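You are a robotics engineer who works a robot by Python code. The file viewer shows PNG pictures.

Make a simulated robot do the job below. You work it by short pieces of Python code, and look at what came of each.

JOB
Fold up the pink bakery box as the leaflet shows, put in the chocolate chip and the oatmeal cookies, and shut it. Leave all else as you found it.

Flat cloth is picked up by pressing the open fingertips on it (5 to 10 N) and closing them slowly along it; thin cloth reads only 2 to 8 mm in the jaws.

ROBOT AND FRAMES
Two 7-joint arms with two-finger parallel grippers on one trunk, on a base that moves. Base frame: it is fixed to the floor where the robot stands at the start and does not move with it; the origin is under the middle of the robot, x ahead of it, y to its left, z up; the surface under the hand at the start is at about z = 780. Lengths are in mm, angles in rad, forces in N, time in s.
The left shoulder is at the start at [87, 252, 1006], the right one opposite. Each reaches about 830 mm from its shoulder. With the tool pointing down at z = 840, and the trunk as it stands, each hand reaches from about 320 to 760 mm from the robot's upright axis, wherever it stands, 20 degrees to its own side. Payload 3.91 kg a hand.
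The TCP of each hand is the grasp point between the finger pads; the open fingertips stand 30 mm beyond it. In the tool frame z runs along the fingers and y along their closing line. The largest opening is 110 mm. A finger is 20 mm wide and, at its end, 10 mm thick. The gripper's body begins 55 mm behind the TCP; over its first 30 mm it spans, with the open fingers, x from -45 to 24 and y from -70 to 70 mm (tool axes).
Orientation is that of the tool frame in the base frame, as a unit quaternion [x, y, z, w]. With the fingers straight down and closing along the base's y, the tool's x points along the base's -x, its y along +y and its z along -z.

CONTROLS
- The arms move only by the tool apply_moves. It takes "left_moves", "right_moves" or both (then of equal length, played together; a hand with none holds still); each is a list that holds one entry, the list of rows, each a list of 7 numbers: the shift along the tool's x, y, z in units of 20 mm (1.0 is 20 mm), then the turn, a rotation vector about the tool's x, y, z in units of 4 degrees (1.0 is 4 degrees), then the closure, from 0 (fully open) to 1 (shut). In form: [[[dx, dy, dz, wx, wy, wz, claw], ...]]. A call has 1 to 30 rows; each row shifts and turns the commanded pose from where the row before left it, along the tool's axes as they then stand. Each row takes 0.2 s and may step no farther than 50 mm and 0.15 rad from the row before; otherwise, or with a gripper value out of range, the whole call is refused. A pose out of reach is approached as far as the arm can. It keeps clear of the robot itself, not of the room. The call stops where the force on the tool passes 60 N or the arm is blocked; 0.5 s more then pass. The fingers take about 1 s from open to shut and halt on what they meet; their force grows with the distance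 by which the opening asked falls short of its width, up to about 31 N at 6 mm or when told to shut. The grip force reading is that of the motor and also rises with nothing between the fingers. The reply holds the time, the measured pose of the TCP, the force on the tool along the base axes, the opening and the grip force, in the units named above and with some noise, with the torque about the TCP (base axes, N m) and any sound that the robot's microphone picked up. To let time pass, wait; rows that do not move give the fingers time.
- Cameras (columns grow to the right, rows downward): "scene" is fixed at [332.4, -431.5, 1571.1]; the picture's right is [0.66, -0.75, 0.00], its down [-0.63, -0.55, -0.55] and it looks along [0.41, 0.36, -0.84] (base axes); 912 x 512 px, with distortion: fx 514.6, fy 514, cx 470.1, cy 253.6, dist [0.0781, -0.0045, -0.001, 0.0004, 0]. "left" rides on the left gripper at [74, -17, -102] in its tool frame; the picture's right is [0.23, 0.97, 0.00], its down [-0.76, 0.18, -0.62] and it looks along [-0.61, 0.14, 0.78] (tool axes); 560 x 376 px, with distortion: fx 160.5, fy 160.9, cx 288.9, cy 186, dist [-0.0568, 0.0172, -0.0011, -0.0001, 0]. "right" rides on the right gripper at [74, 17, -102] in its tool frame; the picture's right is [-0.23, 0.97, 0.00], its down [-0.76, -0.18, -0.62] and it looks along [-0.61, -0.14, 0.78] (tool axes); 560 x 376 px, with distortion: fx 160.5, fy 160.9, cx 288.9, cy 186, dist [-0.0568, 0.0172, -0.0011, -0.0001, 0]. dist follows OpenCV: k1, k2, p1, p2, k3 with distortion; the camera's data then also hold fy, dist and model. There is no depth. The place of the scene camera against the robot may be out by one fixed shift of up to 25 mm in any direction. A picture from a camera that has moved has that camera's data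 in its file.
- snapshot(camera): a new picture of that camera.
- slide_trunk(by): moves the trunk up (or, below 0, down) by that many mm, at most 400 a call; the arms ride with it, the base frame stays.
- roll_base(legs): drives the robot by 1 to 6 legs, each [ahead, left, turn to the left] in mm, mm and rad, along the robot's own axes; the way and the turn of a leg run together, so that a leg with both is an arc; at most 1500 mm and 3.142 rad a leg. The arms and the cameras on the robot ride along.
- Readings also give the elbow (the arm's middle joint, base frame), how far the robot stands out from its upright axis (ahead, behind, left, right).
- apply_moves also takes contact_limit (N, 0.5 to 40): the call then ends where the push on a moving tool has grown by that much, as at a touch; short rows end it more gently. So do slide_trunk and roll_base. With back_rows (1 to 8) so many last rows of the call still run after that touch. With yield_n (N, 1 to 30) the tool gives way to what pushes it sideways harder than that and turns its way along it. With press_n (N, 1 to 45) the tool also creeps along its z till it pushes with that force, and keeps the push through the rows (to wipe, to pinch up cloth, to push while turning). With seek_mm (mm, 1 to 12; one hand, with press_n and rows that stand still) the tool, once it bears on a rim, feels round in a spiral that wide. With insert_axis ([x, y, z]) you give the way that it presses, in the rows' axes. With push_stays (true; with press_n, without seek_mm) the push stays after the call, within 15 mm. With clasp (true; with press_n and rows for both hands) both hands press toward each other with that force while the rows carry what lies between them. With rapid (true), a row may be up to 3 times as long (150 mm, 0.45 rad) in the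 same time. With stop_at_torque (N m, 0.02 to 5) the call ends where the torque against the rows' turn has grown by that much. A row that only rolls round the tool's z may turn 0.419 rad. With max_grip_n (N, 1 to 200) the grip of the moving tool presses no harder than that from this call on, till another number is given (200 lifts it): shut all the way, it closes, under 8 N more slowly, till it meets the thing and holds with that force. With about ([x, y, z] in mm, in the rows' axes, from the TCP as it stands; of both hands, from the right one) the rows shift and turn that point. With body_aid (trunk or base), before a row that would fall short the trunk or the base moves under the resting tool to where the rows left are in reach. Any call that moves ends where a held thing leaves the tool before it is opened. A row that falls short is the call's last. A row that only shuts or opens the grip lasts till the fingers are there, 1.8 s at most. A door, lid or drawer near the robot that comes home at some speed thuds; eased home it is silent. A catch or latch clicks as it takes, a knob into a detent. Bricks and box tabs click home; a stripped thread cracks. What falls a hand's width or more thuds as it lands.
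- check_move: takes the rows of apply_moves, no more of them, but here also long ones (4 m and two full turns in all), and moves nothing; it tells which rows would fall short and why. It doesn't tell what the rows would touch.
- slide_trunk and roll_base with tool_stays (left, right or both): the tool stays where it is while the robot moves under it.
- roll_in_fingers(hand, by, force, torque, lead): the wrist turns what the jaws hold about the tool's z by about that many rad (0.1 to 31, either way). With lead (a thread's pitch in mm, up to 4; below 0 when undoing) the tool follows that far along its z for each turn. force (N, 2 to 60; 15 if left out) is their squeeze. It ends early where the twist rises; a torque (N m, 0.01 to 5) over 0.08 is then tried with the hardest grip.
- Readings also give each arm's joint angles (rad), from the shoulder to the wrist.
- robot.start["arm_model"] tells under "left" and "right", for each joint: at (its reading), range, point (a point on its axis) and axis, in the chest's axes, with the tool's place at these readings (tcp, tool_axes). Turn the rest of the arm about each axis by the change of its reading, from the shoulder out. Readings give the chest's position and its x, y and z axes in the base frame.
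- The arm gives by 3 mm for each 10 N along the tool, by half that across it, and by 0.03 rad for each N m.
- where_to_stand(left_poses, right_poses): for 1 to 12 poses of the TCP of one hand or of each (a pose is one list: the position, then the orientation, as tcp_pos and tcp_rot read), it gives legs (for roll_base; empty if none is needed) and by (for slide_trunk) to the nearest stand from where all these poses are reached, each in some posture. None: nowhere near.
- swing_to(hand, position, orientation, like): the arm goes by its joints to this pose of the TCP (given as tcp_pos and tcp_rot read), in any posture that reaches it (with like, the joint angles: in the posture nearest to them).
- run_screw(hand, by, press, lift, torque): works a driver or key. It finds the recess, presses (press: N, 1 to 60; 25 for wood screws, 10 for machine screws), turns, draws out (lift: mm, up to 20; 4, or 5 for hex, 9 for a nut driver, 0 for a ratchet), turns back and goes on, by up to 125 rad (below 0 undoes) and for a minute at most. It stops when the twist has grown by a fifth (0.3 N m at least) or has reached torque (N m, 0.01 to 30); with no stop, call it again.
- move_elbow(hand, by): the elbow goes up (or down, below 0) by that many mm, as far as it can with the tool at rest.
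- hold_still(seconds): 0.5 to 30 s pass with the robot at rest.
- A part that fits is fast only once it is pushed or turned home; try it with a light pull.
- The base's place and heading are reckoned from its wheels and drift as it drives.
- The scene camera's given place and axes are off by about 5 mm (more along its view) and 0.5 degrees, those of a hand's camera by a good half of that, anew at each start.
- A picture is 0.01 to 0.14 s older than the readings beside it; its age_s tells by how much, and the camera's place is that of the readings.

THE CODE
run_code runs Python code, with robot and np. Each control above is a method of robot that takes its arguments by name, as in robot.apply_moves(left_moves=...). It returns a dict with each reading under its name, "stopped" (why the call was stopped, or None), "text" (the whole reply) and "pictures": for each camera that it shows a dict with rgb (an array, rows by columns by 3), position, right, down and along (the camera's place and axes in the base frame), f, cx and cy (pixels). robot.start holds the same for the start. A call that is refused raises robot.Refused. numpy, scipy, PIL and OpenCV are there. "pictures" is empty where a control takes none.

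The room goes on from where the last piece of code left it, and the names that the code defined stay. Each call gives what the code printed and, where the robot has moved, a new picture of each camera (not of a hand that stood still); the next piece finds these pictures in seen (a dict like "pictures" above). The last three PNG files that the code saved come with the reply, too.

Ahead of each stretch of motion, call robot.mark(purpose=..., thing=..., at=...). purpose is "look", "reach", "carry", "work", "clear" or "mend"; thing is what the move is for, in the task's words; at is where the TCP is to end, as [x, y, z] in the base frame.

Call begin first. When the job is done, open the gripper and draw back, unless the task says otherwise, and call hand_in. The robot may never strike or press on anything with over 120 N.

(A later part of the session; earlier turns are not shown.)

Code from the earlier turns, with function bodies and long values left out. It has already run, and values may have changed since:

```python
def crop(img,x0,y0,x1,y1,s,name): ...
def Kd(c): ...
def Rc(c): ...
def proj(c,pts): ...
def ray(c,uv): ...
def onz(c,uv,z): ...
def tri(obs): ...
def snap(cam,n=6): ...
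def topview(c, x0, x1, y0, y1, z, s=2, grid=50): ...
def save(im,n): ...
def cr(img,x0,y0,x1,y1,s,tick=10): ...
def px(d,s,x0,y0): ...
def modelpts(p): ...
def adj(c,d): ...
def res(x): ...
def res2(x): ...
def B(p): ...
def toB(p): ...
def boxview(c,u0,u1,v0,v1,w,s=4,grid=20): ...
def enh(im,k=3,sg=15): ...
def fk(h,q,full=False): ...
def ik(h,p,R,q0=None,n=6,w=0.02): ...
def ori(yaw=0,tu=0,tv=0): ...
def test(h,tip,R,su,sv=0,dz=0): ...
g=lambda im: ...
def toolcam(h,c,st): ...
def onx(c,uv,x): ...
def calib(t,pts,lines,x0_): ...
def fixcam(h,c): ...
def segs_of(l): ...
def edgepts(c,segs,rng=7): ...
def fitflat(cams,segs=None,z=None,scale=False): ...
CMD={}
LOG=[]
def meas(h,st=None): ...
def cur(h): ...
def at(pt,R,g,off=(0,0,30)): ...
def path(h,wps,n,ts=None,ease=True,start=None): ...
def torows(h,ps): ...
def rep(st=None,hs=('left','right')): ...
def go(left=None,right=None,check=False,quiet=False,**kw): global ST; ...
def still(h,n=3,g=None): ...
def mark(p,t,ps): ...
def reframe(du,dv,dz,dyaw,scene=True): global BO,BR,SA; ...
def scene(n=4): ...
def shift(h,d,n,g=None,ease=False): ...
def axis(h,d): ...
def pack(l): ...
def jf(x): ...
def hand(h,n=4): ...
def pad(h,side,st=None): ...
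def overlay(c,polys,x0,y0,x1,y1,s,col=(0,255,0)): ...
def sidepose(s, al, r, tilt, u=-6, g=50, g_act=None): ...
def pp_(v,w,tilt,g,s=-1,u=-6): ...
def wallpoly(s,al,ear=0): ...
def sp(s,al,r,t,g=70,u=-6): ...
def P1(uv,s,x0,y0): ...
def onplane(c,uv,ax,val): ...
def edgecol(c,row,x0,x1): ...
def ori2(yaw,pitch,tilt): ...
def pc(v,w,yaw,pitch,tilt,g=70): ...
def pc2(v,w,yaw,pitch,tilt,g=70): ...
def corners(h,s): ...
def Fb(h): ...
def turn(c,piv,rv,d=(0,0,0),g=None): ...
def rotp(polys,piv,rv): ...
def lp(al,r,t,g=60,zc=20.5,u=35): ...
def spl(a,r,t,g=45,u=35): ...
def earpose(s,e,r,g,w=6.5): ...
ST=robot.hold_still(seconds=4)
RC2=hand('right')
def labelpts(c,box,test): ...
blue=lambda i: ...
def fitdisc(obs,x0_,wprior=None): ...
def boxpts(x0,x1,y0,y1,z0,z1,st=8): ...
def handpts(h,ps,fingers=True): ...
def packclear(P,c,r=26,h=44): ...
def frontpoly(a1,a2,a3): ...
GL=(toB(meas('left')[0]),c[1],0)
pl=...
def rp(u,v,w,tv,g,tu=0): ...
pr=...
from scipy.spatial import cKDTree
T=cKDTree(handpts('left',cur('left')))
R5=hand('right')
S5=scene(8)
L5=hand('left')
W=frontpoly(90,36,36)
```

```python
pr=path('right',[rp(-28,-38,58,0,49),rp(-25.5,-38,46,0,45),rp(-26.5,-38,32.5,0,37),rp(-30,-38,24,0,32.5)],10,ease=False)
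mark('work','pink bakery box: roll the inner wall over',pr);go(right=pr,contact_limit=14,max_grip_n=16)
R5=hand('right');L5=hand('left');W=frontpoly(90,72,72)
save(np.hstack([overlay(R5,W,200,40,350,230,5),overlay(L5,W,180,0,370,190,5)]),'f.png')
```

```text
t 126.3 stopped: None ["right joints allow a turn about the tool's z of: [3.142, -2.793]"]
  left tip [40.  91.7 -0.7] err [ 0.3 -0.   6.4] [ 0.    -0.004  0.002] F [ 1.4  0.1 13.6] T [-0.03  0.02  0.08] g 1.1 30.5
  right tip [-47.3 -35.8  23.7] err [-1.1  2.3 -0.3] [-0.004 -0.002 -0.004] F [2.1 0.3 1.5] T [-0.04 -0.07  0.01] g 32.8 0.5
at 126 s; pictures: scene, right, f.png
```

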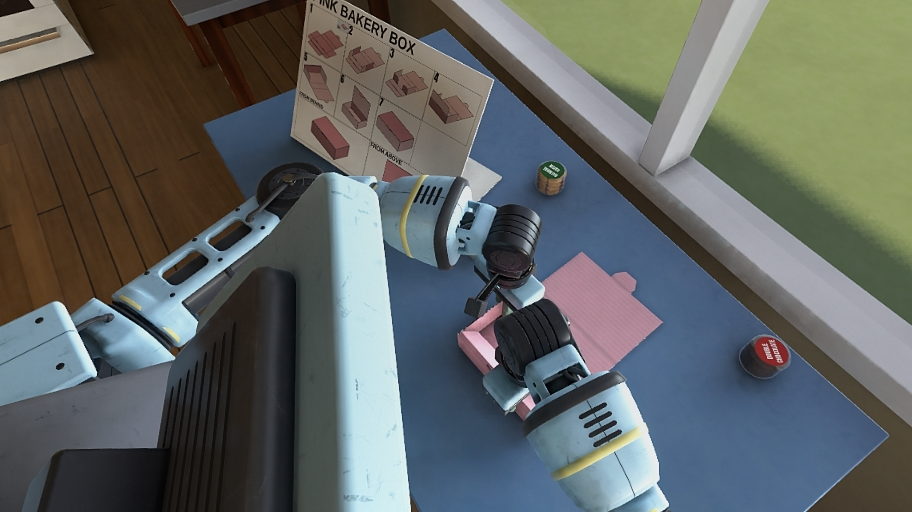

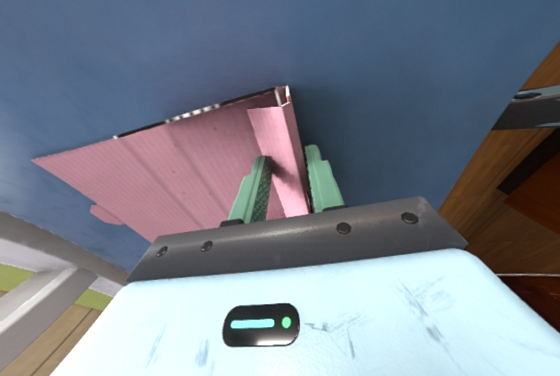

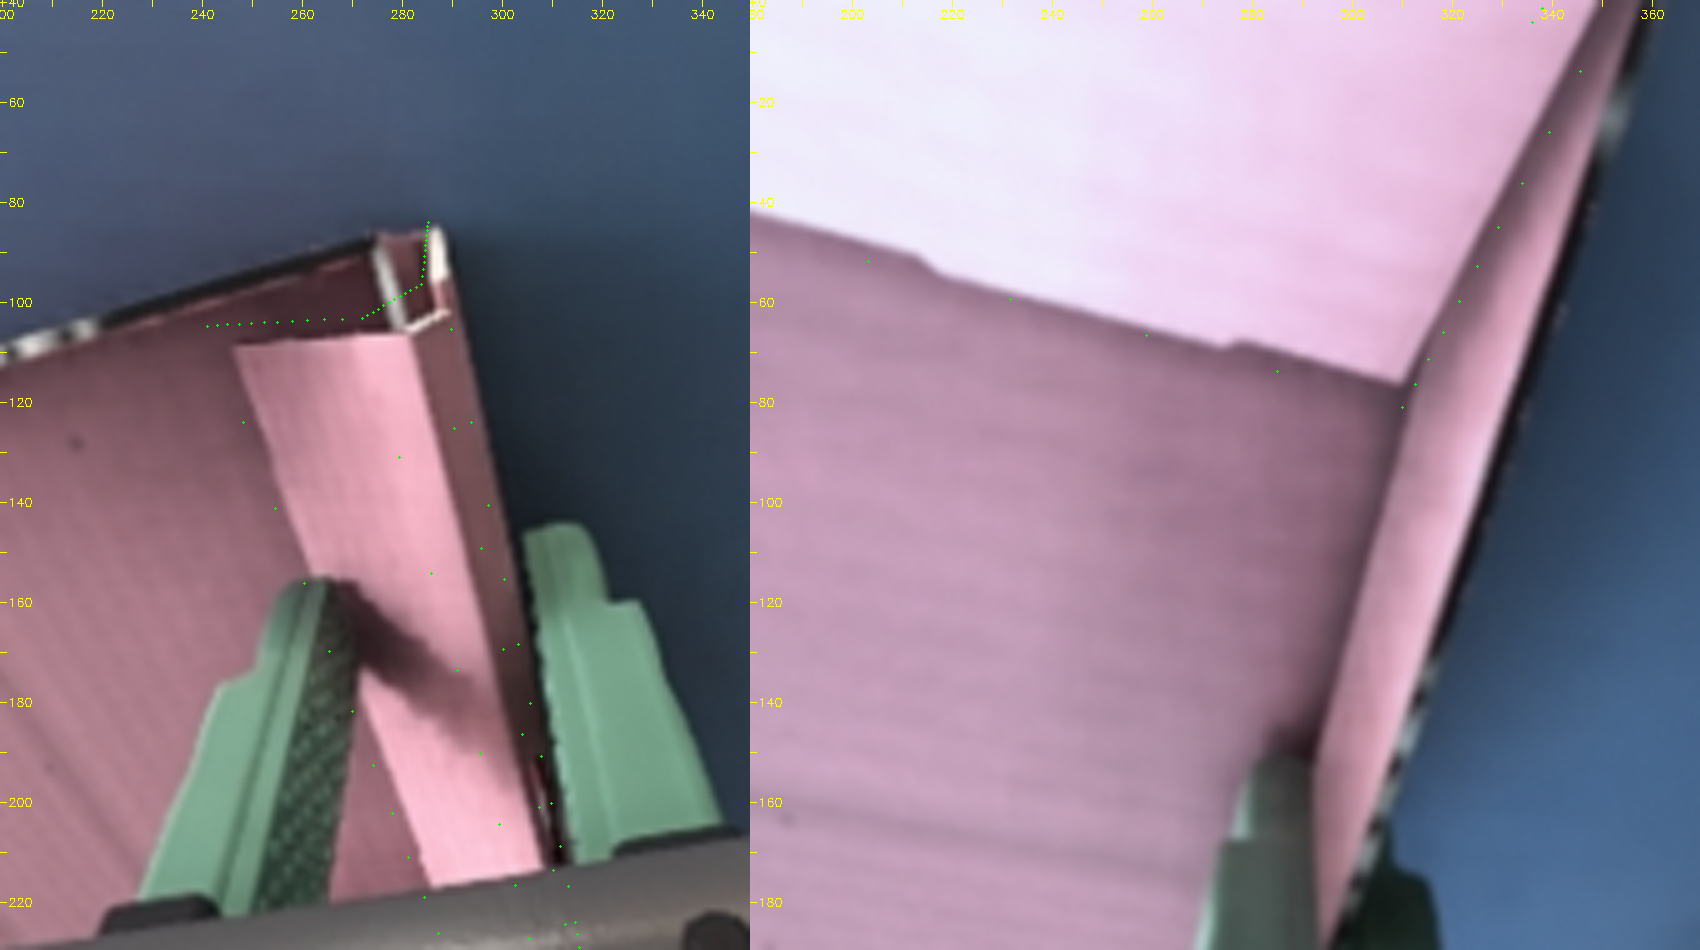

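```python
pr=path('right',[rp(-38,-39,17.5,0,24.5,-1.5),rp(-46,-40,15,0,17,-3),rp(-52,-40,14,0,11,-4)],7,ease=False)
pr+=[pr[-1]]*2
mark('work','pink bakery box: lock the inner wall',pr);go(right=pr,contact_limit=14)
R5=hand('right');L5=hand('left');W=frontpoly(90,90,91)
save(np.hstack([overlay(R5,W,220,60,340,230,6),overlay(L5,W,180,0,370,170,6)]),'f.png')
```

```text
t 128.4 stopped: None ["right joints allow a turn about the tool's z of: [3.142, -2.618]"]
  left tip [39.4 91.2 -0.7] err [-0.2 -0.4  6.4] [-0.004 -0.004 -0.   ] F [-0.1 -1.1 14. ] T [-0.1  -0.02 -0.07] g 1.1 30.9
  right tip [-55.9 -39.   17. ] err [1.3 0.8 2.7] [ 0.007 -0.012  0.003] F [5.9 3.8 3.6] T [ 0.15 -0.32 -0.03] g 12.6 7.0
at 130 s; pictures: scene, right, f.png
```

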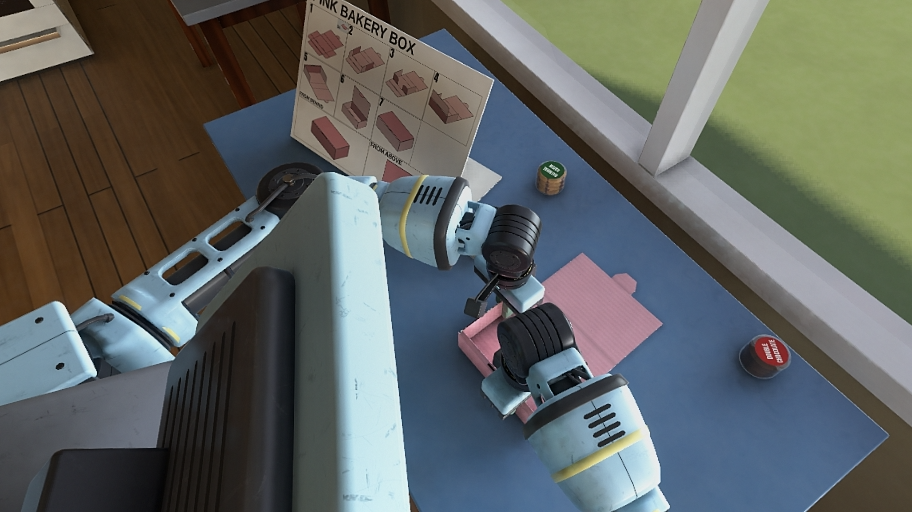

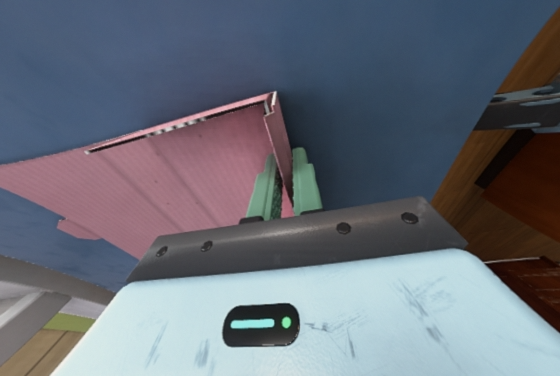

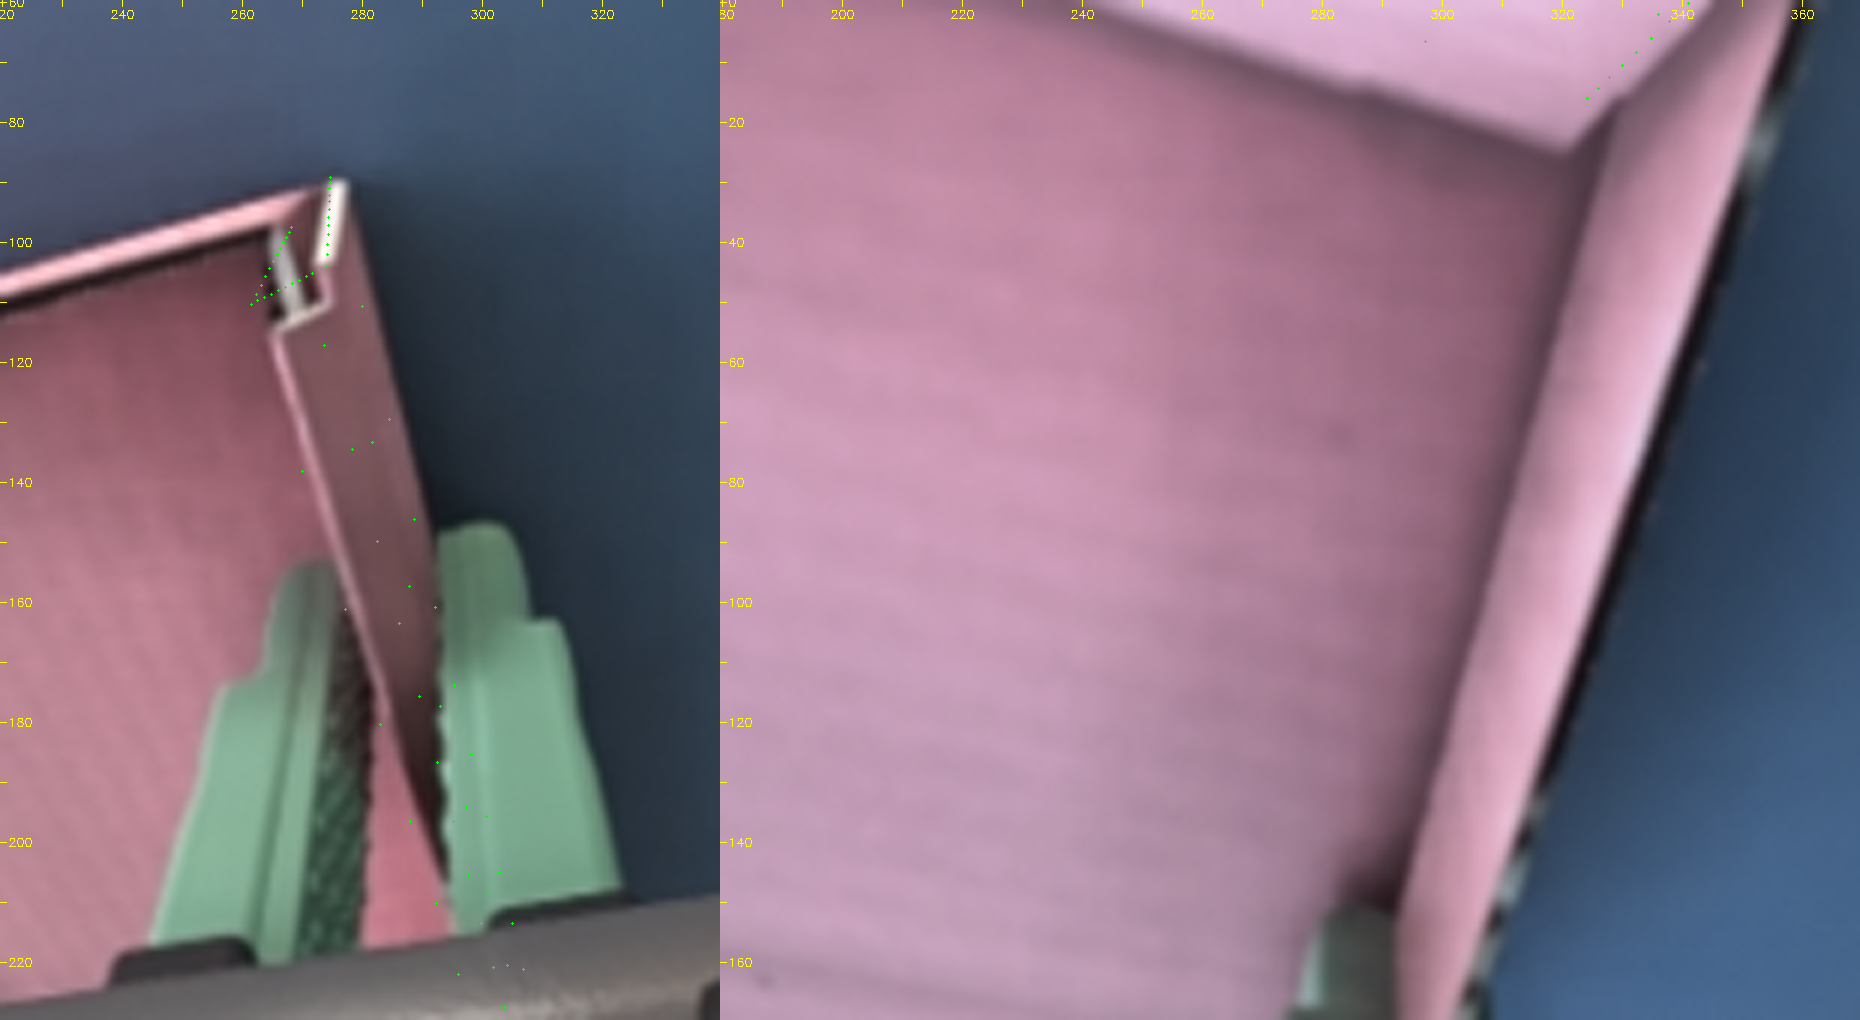

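```python
print(toB(R5['position']),toB(L5['position']))
for w in (52,55,58): print(w,onplane(R5,[P1(x,6,220,60) for x in [(322,263),(330,303),(275,328),(277,232),(296,315),(415,830),(445,885)]],2,w)[:,:2].round(1).tolist())
print(onplane(R5,[P1((338,182),6,220,60)],2,0))
for w in (0,3,6): print(w,onplane(L5,[P1((1568-720,153),6,180,0),P1((1345-720,96),6,180,0),P1((1622-720,98),6,180,0)],2,w).round(1).tolist())
print(corners('right',1),corners('right',-1))
S5=scene(8);save(np.hstack([cr(R5['rgb'],250,80,300,130,14),overlay(S5,W,450,315,500,365,14)]),'f.png')
save(np.hstack([boxview(RC2,-130,-95,-105,-70,0,16,5),boxview(RC2,-130,-95,-35,0,0,16,5)]),'g.png')
```

```text
[ -64.62082105 -105.59854704  143.59844835] [-28.0461581   71.32725458 126.30352469]
52 [[-58.3, -89.4], [-58.1, -86.1], [-52.8, -85.3], [-55.3, -92.7], [-54.9, -85.9], [-51.5, -22.8], [-53.2, -11.9]]
55 [[-58.5, -90.0], [-58.3, -86.8], [-53.2, -85.9], [-55.6, -93.1], [-55.2, -86.5], [-51.9, -25.5], [-53.6, -15.0]]
58 [[-58.7, -90.5], [-58.5, -87.4], [-53.5, -86.6], [-55.9, -93.5], [-55.5, -87.2], [-52.4, -28.3], [-54.0, -18.1]]
[[-59.45543381 -89.16569984   0.        ]]
0 [[-48.3, 85.2, 0.0], [-47.2, 63.7, 0.0], [-53.0, 88.8, 0.0]]
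3 [[-47.8, 84.9, 3.0], [-46.7, 63.9, 3.0], [-52.4, 88.4, 3.0]]
6 [[-47.3, 84.5, 6.0], [-46.3, 64.0, 6.0], [-51.8, 88.0, 6.0]]
[array([-62.1, -48.3,  17.3]), array([-62.2, -29.7,  17.5])] [array([-49.5, -48.3,  16.6]), array([-49.6, -29.7,  16.7])]
at 130 s; pictures: f.png, g.png
```

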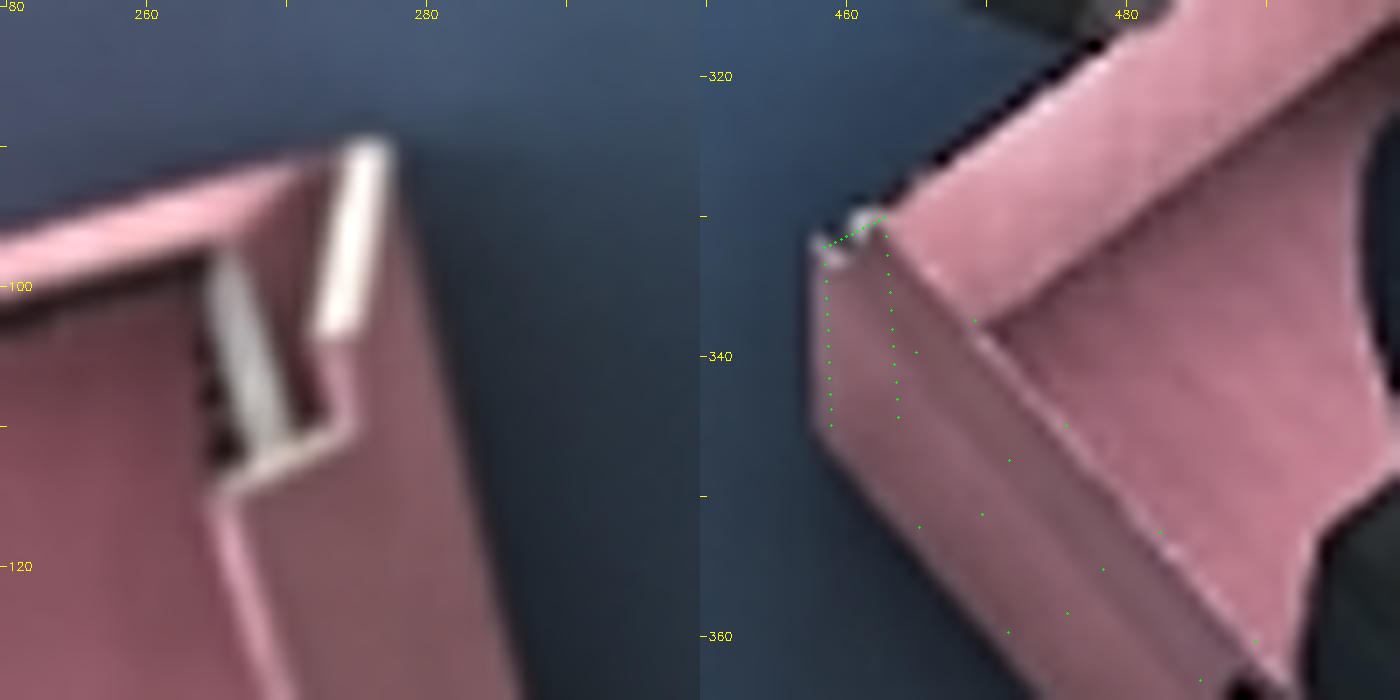

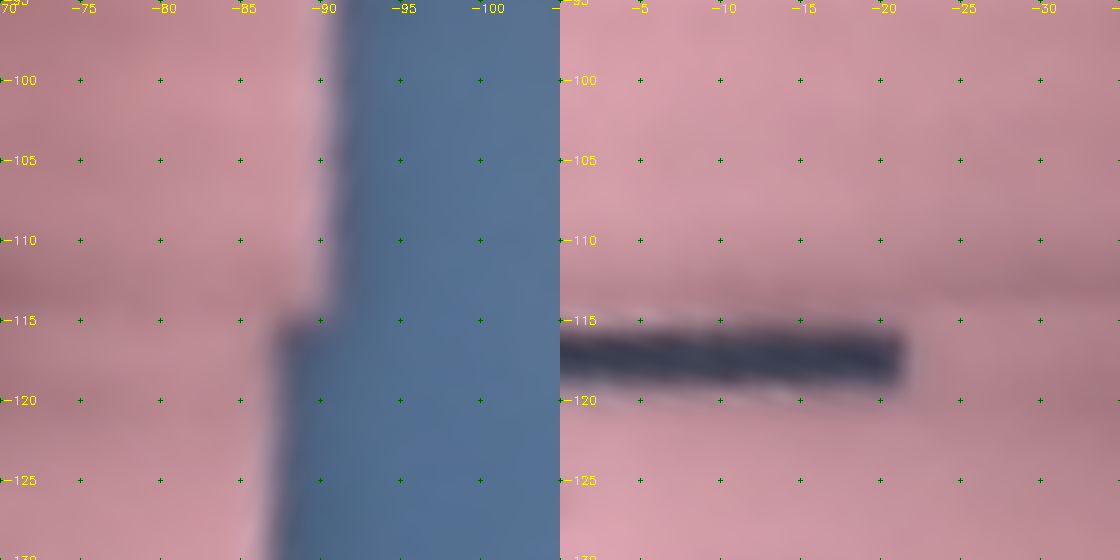

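```python
pr=[rp(-53.7,-39,14,0,9.5,-4.7),rp(-55.3,-38.5,13.5,0,7.5,-5.4),rp(-56.3,-38.5,13,0,7.5,-6)]
pr+=[pr[-1]]*2
mark('work','pink bakery box: lock the inner wall',pr);go(right=pr,contact_limit=16)
print(corners('right',1),corners('right',-1))
R5=hand('right');L5=hand('left')
save(np.hstack([overlay(R5,W,220,60,340,230,6),overlay(L5,W,180,0,370,170,6)]),'f.png')
```

```text
t 130.9 stopped: None ["right joints allow a turn about the tool's z of: [3.142, -2.618]"]
  left tip [39.4 91.7  1.1] err [-0.2  0.1  8.2] [-0.004 -0.004 -0.   ] F [-1.3 -1.1 12.8] T [-0.12 -0.01 -0.05] g 1.1 30.7
  right tip [-59.1 -39.3  15.3] err [ 0.3 -0.7  2. ] [-0.002 -0.02  -0.002] F [ 2.7 -0.6  5.1] T [ 0.06 -0.4   0.01] g 9.3 9.8
[array([-63.8, -48.6,  15.7]), array([-63.7, -30. ,  15.7])] [array([-54.5, -48.6,  14.9]), array([-54.5, -30. ,  14.9])]
at 131 s; pictures: scene, f.png
```

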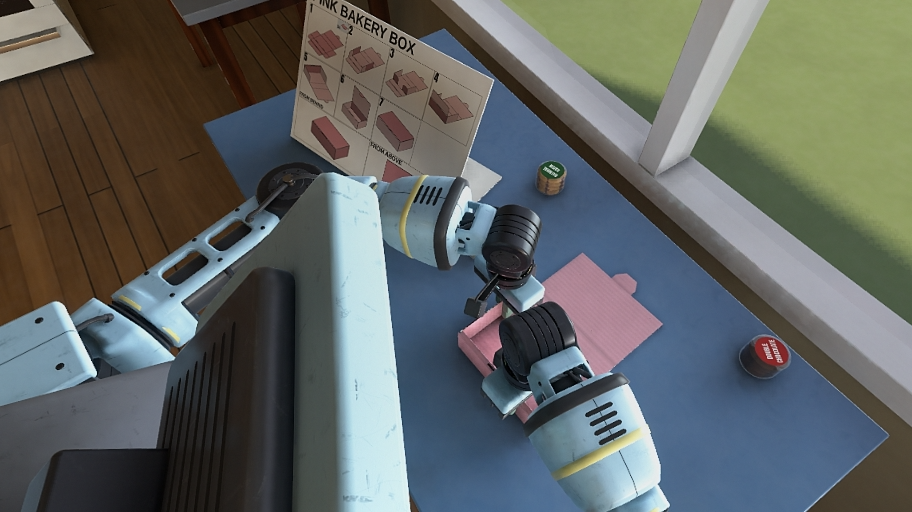

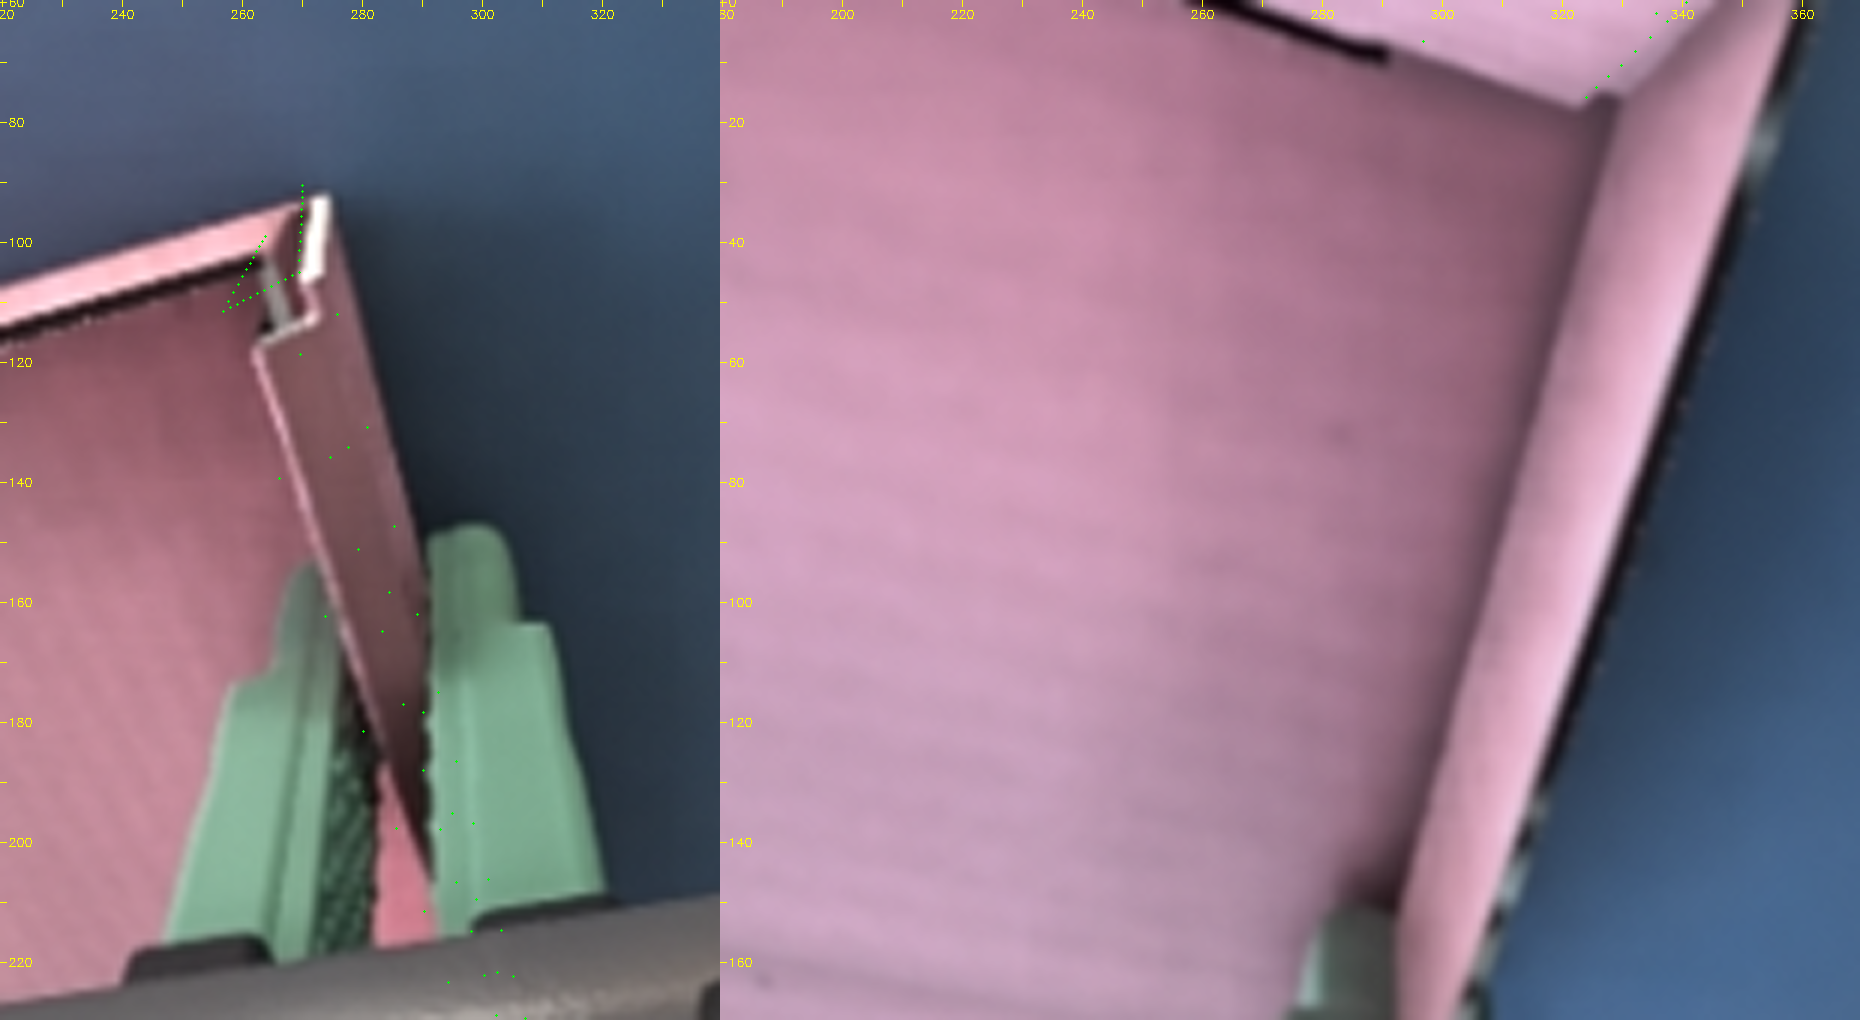

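```python
print([k for k in ST.keys()])
pr=[rp(-56.3,-38.5,w,0,7.5,-6) for w in (11,9,7,5.5)]
pr+=[pr[-1]]*2
mark('work','pink bakery box: lock the inner wall',pr);go(right=pr,contact_limit=25)
print(corners('right',1),corners('right',-1));print([k for k in ST.keys() if 'sound' in k or 'hear' in k])
Lp=L5;R5=hand('right');L5=hand('left')
save(np.hstack([cr(R5['rgb'],240,80,320,160,8),np.vstack([cr(c['rgb'],250,0,350,40,8) for c in (Lp,L5)])]),'f.png')
```

```text
['stopped', 'text', 'clock', 'left_tcp_pos', 'left_tcp_rot', 'left_force', 'left_mean force', 'left_ft_torque', 'left_gripper_width', 'left_grasp_force', 'left_joint angles', 'left_elbow', 'right_tcp_pos', 'right_tcp_rot', 'right_force', 'right_mean force', 'right_ft_torque', 'right_gripper_width', 'right_grasp_force', 'right_joint angles', 'right_elbow', "right joints allow a turn about the tool's z of", 'trunk travel left (down, up)', 'robot x, y, heading', 'stands out', 'chest position', 'chest axes', 'pictures']
t 132.3 stopped: None ["right joints allow a turn about the tool's z of: [3.142, -2.618]"]
  left tip [39.4 91.7  1.1] err [-0.2  0.1  8.2] [-0.004 -0.004 -0.   ] F [ 1.5 -0.9 11.8] T [-0.09 -0.01 -0.09] g 1.1 31.7
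  right tip [-58.8 -38.3  14.6] err [0.5 0.1 8.8] [ 0.003 -0.024 -0.004] F [ 1.5 -1.7 15.5] T [ 0.   -0.43  0.  ] g 9.3 10.4
[array([-63.5, -47.6,  14.9]), array([-63.4, -29. ,  15. ])] [array([-54.2, -47.6,  14.2]), array([-54.2, -29. ,  14.2])]
[]
at 132 s; pictures: scene, f.png
```

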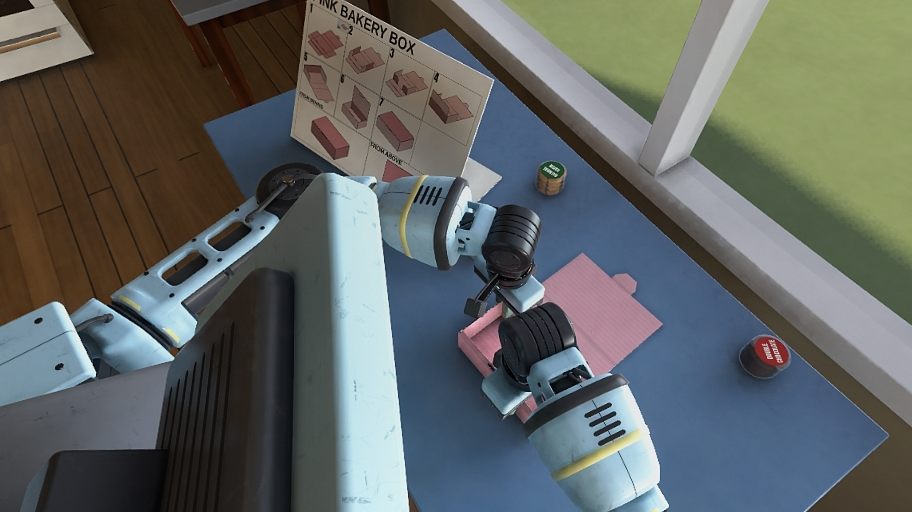

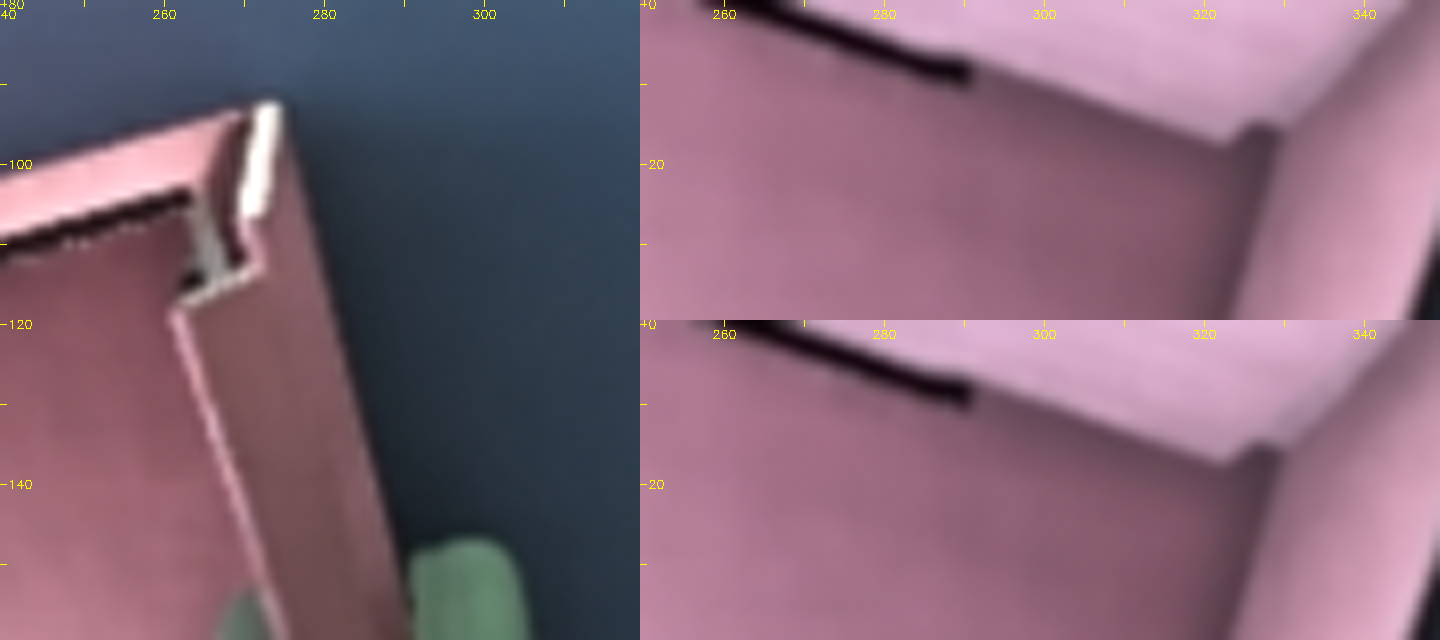

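```python
print([l for s_ in LOG for l in s_['text'].split('\n') if any(k in l for k in ('click','sound','heard','micro','thud'))])
pr=[rp(-56,-38.5,w,0,7.5,-6) for w in (8,10.5,12)]+[rp(-56,-38.5,12,0,7.5,-6)]*12
c=(toB(meas('left')[0]),cur('left')[1],0)
pl=[(c[0]+[0,0,-3],c[1],6),(c[0]+[0,0,1],c[1],16),(c[0]+[0,0,6],c[1],22)]
pl+=path('left',[at([28,91,62],ori(0,0,-4),20),at([-35,72,76],ori(0,0,-16),2),at([-54,58,66],ori(0,0,-20),0)],12,start=pl[-1])
T=cKDTree(handpts('right',cur('right')));d=[round(T.query(handpts('left',x))[0].min()) for x in pl];print(d)
if min(d)>9 and 'every' in go(pl,pr,check=True):
    mark('reach','pink bakery box: top of the front wall',pl);go(pl,pr)
    L5=hand('left');W=frontpoly(90,90,91);save(overlay(L5,W,180,90,380,230,7),'f.png')
```

```text
[]
[15, 16, 15, 16, 17, 18, 20, 21, 23, 23, 20, 20, 18, 14, 12]
every row is in reach
t 135.7 stopped: None ["left joints allow a turn about the tool's z of: [4.189, -1.745]", "right joints allow a turn about the tool's z of: [3.142, -2.618]"]
  left tip [-54.2  57.9  66.7] err [-0.1 -0.2  0.7] [0.002 0.004 0.001] F [ 0.9 -0.7 -0.1] T [ 0.03 -0.02 -0.01] g 0.0 24.4
  right tip [-58.6 -36.9  12.5] err [0.8 1.5 0.2] [ 0.001 -0.014 -0.002] F [0.3 0.5 4. ] T [ 0.04 -0.32 -0.03] g 8.7 8.0
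at 136 s; pictures: scene, left, f.png
```

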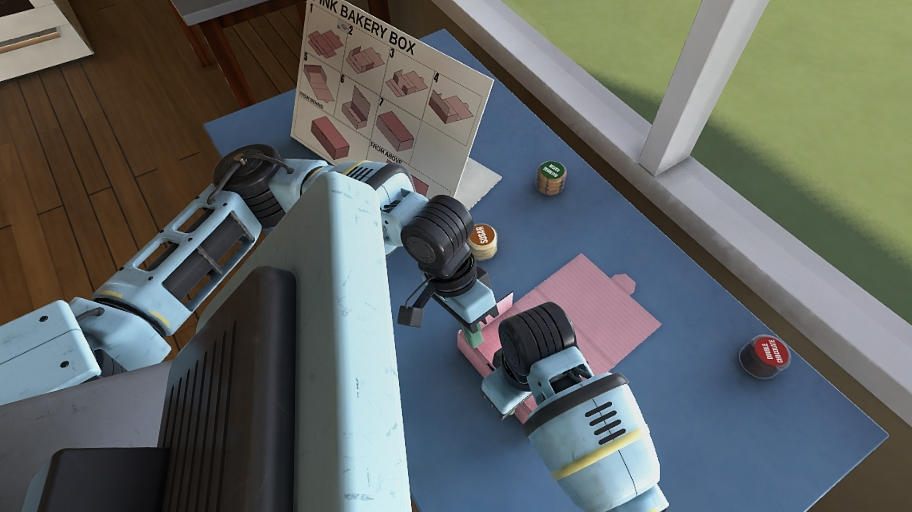

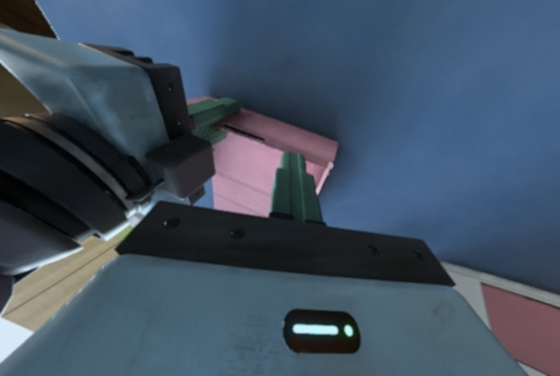

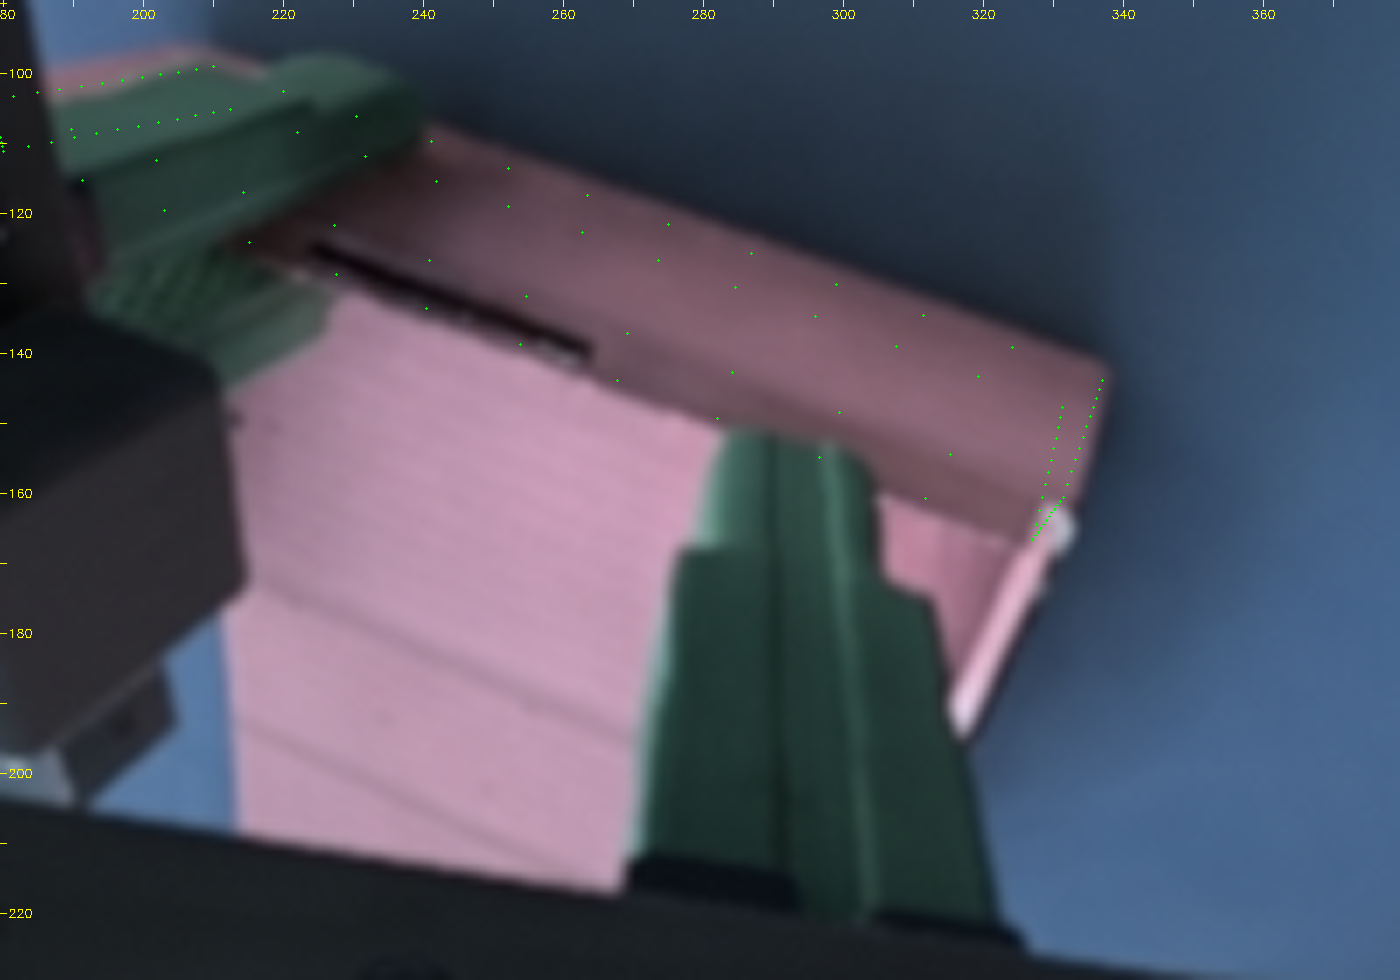

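```python
pl=[at([-54,v,w],ori(0,0,-20),0) for v,w in [(60,63),(62,60.5),(62,58.5),(62,56.5),(62,54.5),(62,52.5),(62,50.5),(62,49)]];pl+=[pl[-1]]*2
mark('work','pink bakery box: press the top of the front wall',pl);go(left=pl,contact_limit=22)
print([l for l in ST['text'].split('\n') if any(k in l for k in ('click','sound','heard','micro','thud'))])
Rp=R5;R5=hand('right');L5=hand('left')
save(np.hstack([cr(c['rgb'],240,80,320,160,8) for c in (Rp,R5)]),'f.png');save(cr(L5['rgb'],180,90,380,230,6),'g.png')
```

```text
t 137.9 stopped: None ["left joints allow a turn about the tool's z of: [4.189, -1.745]"]
  left tip [-53.4  61.2  57.7] err [ 0.6 -0.7  8.7] [-0.004 -0.    -0.001] F [-0.1  1.2 16.2] T [0.01 0.02 0.01] g 0.0 23.7
  right tip [-58.6 -36.9  12.3] err [ 0.8  1.5 -0. ] [ 0.001 -0.014 -0.002] F [1.5 0.7 2.9] T [ 0.06 -0.27  0.02] g 8.7 8.7
[]
at 138 s; pictures: scene, left, f.png, g.png
```

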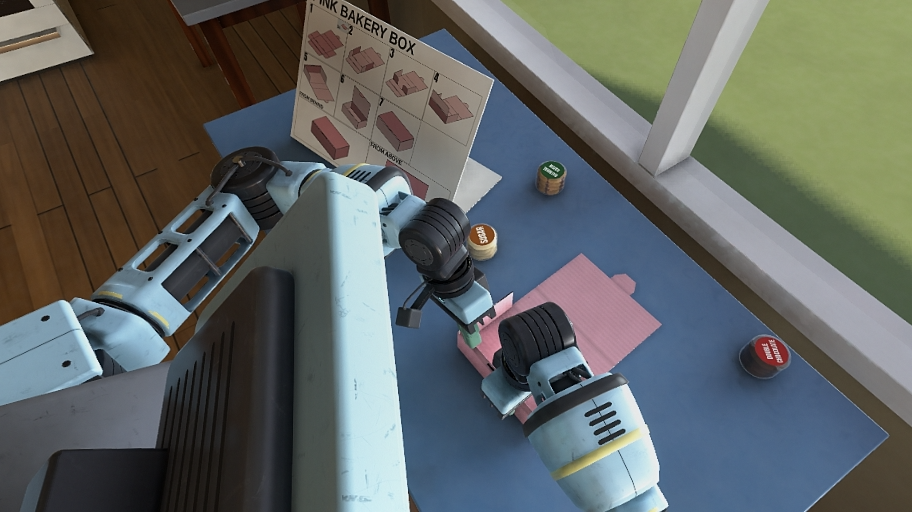

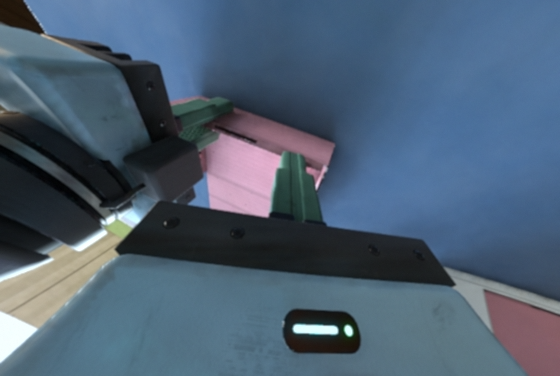

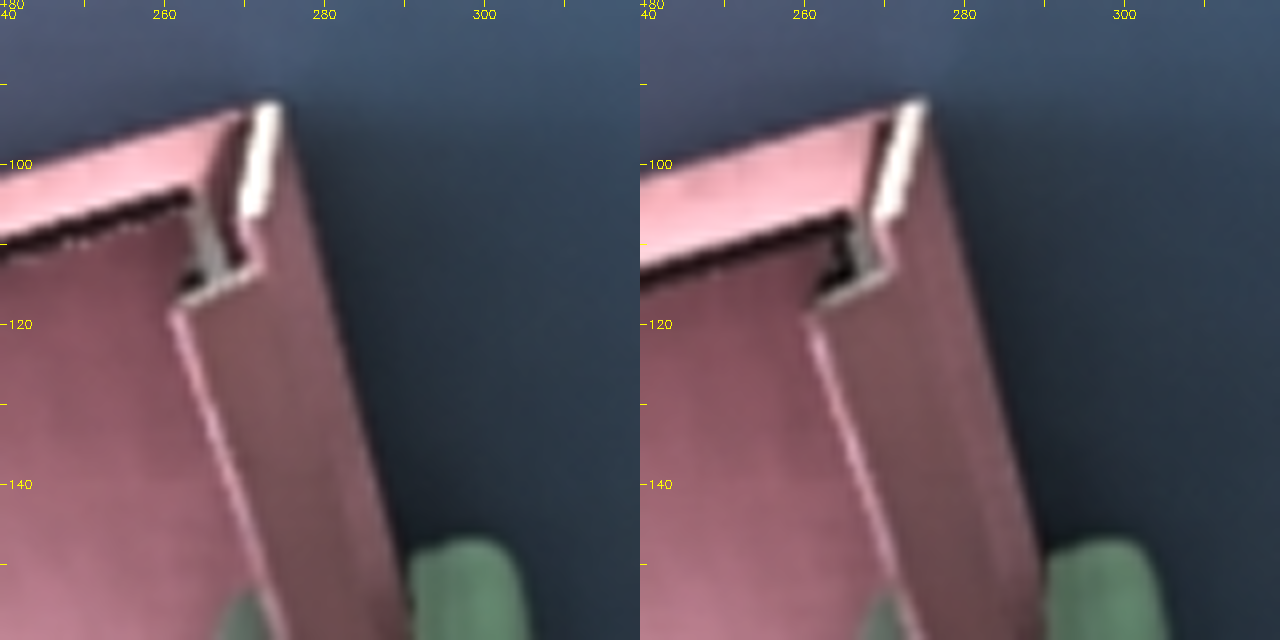

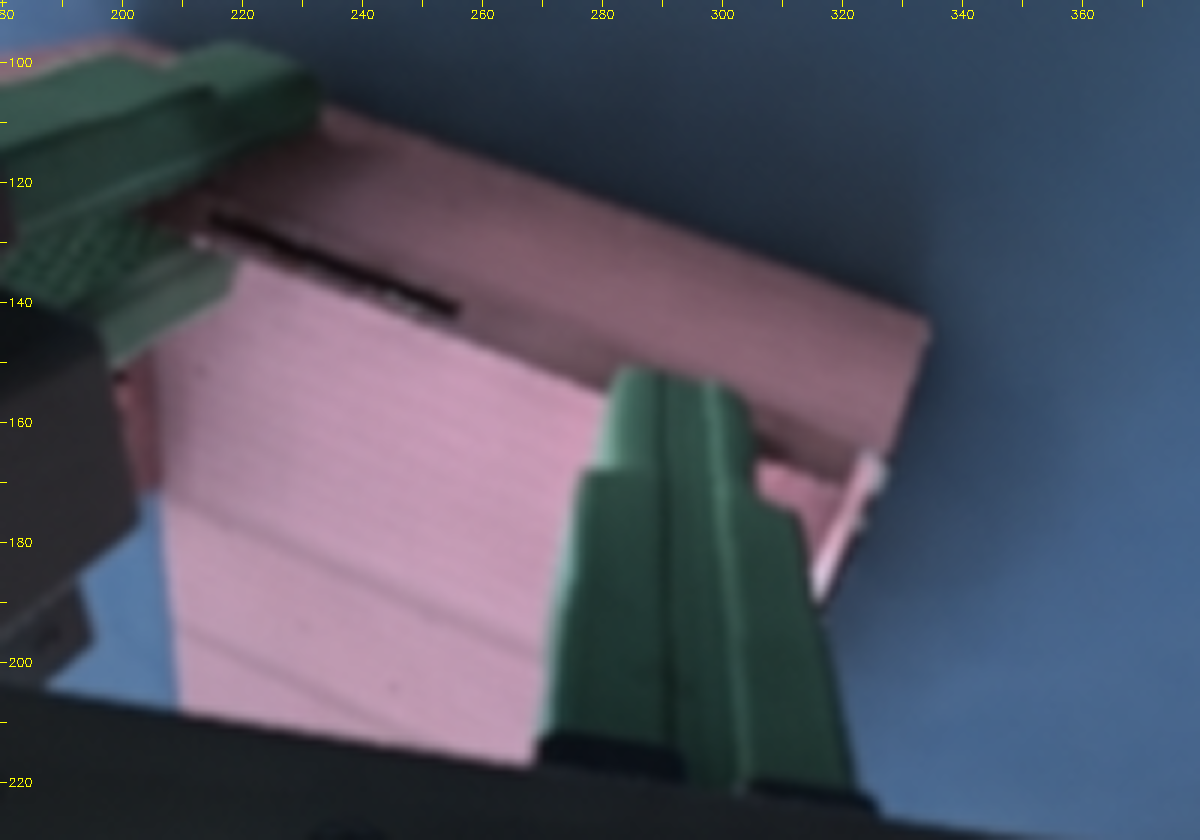

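```python
def snd(): print('sound:',[l for l in ST['text'].split('\n') if any(k in l for k in ('click','sound','heard','micro','thud'))])
pl=[at([-53.5,62,w],ori(0,0,-20),0) for w in (49,48,46.5,45,45,45)]
pr=[rp(-56,-38,11,0,7.5,-6)]*6
mark('work','pink bakery box: press the top of the front wall',pl);go(pl,pr,max_grip_n=4);snd()
Rp=R5;R5=hand('right');L5=hand('left')
save(np.hstack([cr(c['rgb'],240,80,320,160,8) for c in (Rp,R5)]),'f.png');save(cr(L5['rgb'],180,90,380,230,6),'g.png')
```

```text
t 139.2 stopped: None ["left joints allow a turn about the tool's z of: [4.189, -1.745]", "right joints allow a turn about the tool's z of: [3.142, -2.618]"]
  left tip [-53.3  61.2  57.3] err [ 0.1 -0.6 12.2] [-0.006 -0.004  0.   ] F [-0.   1.3 22. ] T [0.   0.09 0.  ] g 0.0 23.8
  right tip [-58.4 -37.   12.3] err [0.7 1.  1. ] [-0.    -0.021 -0.001] F [ 1.3 -1.   3.5] T [-0.01 -0.58  0.01] g 8.2 20.4
sound: []
at 139 s; pictures: scene, f.png, g.png
```

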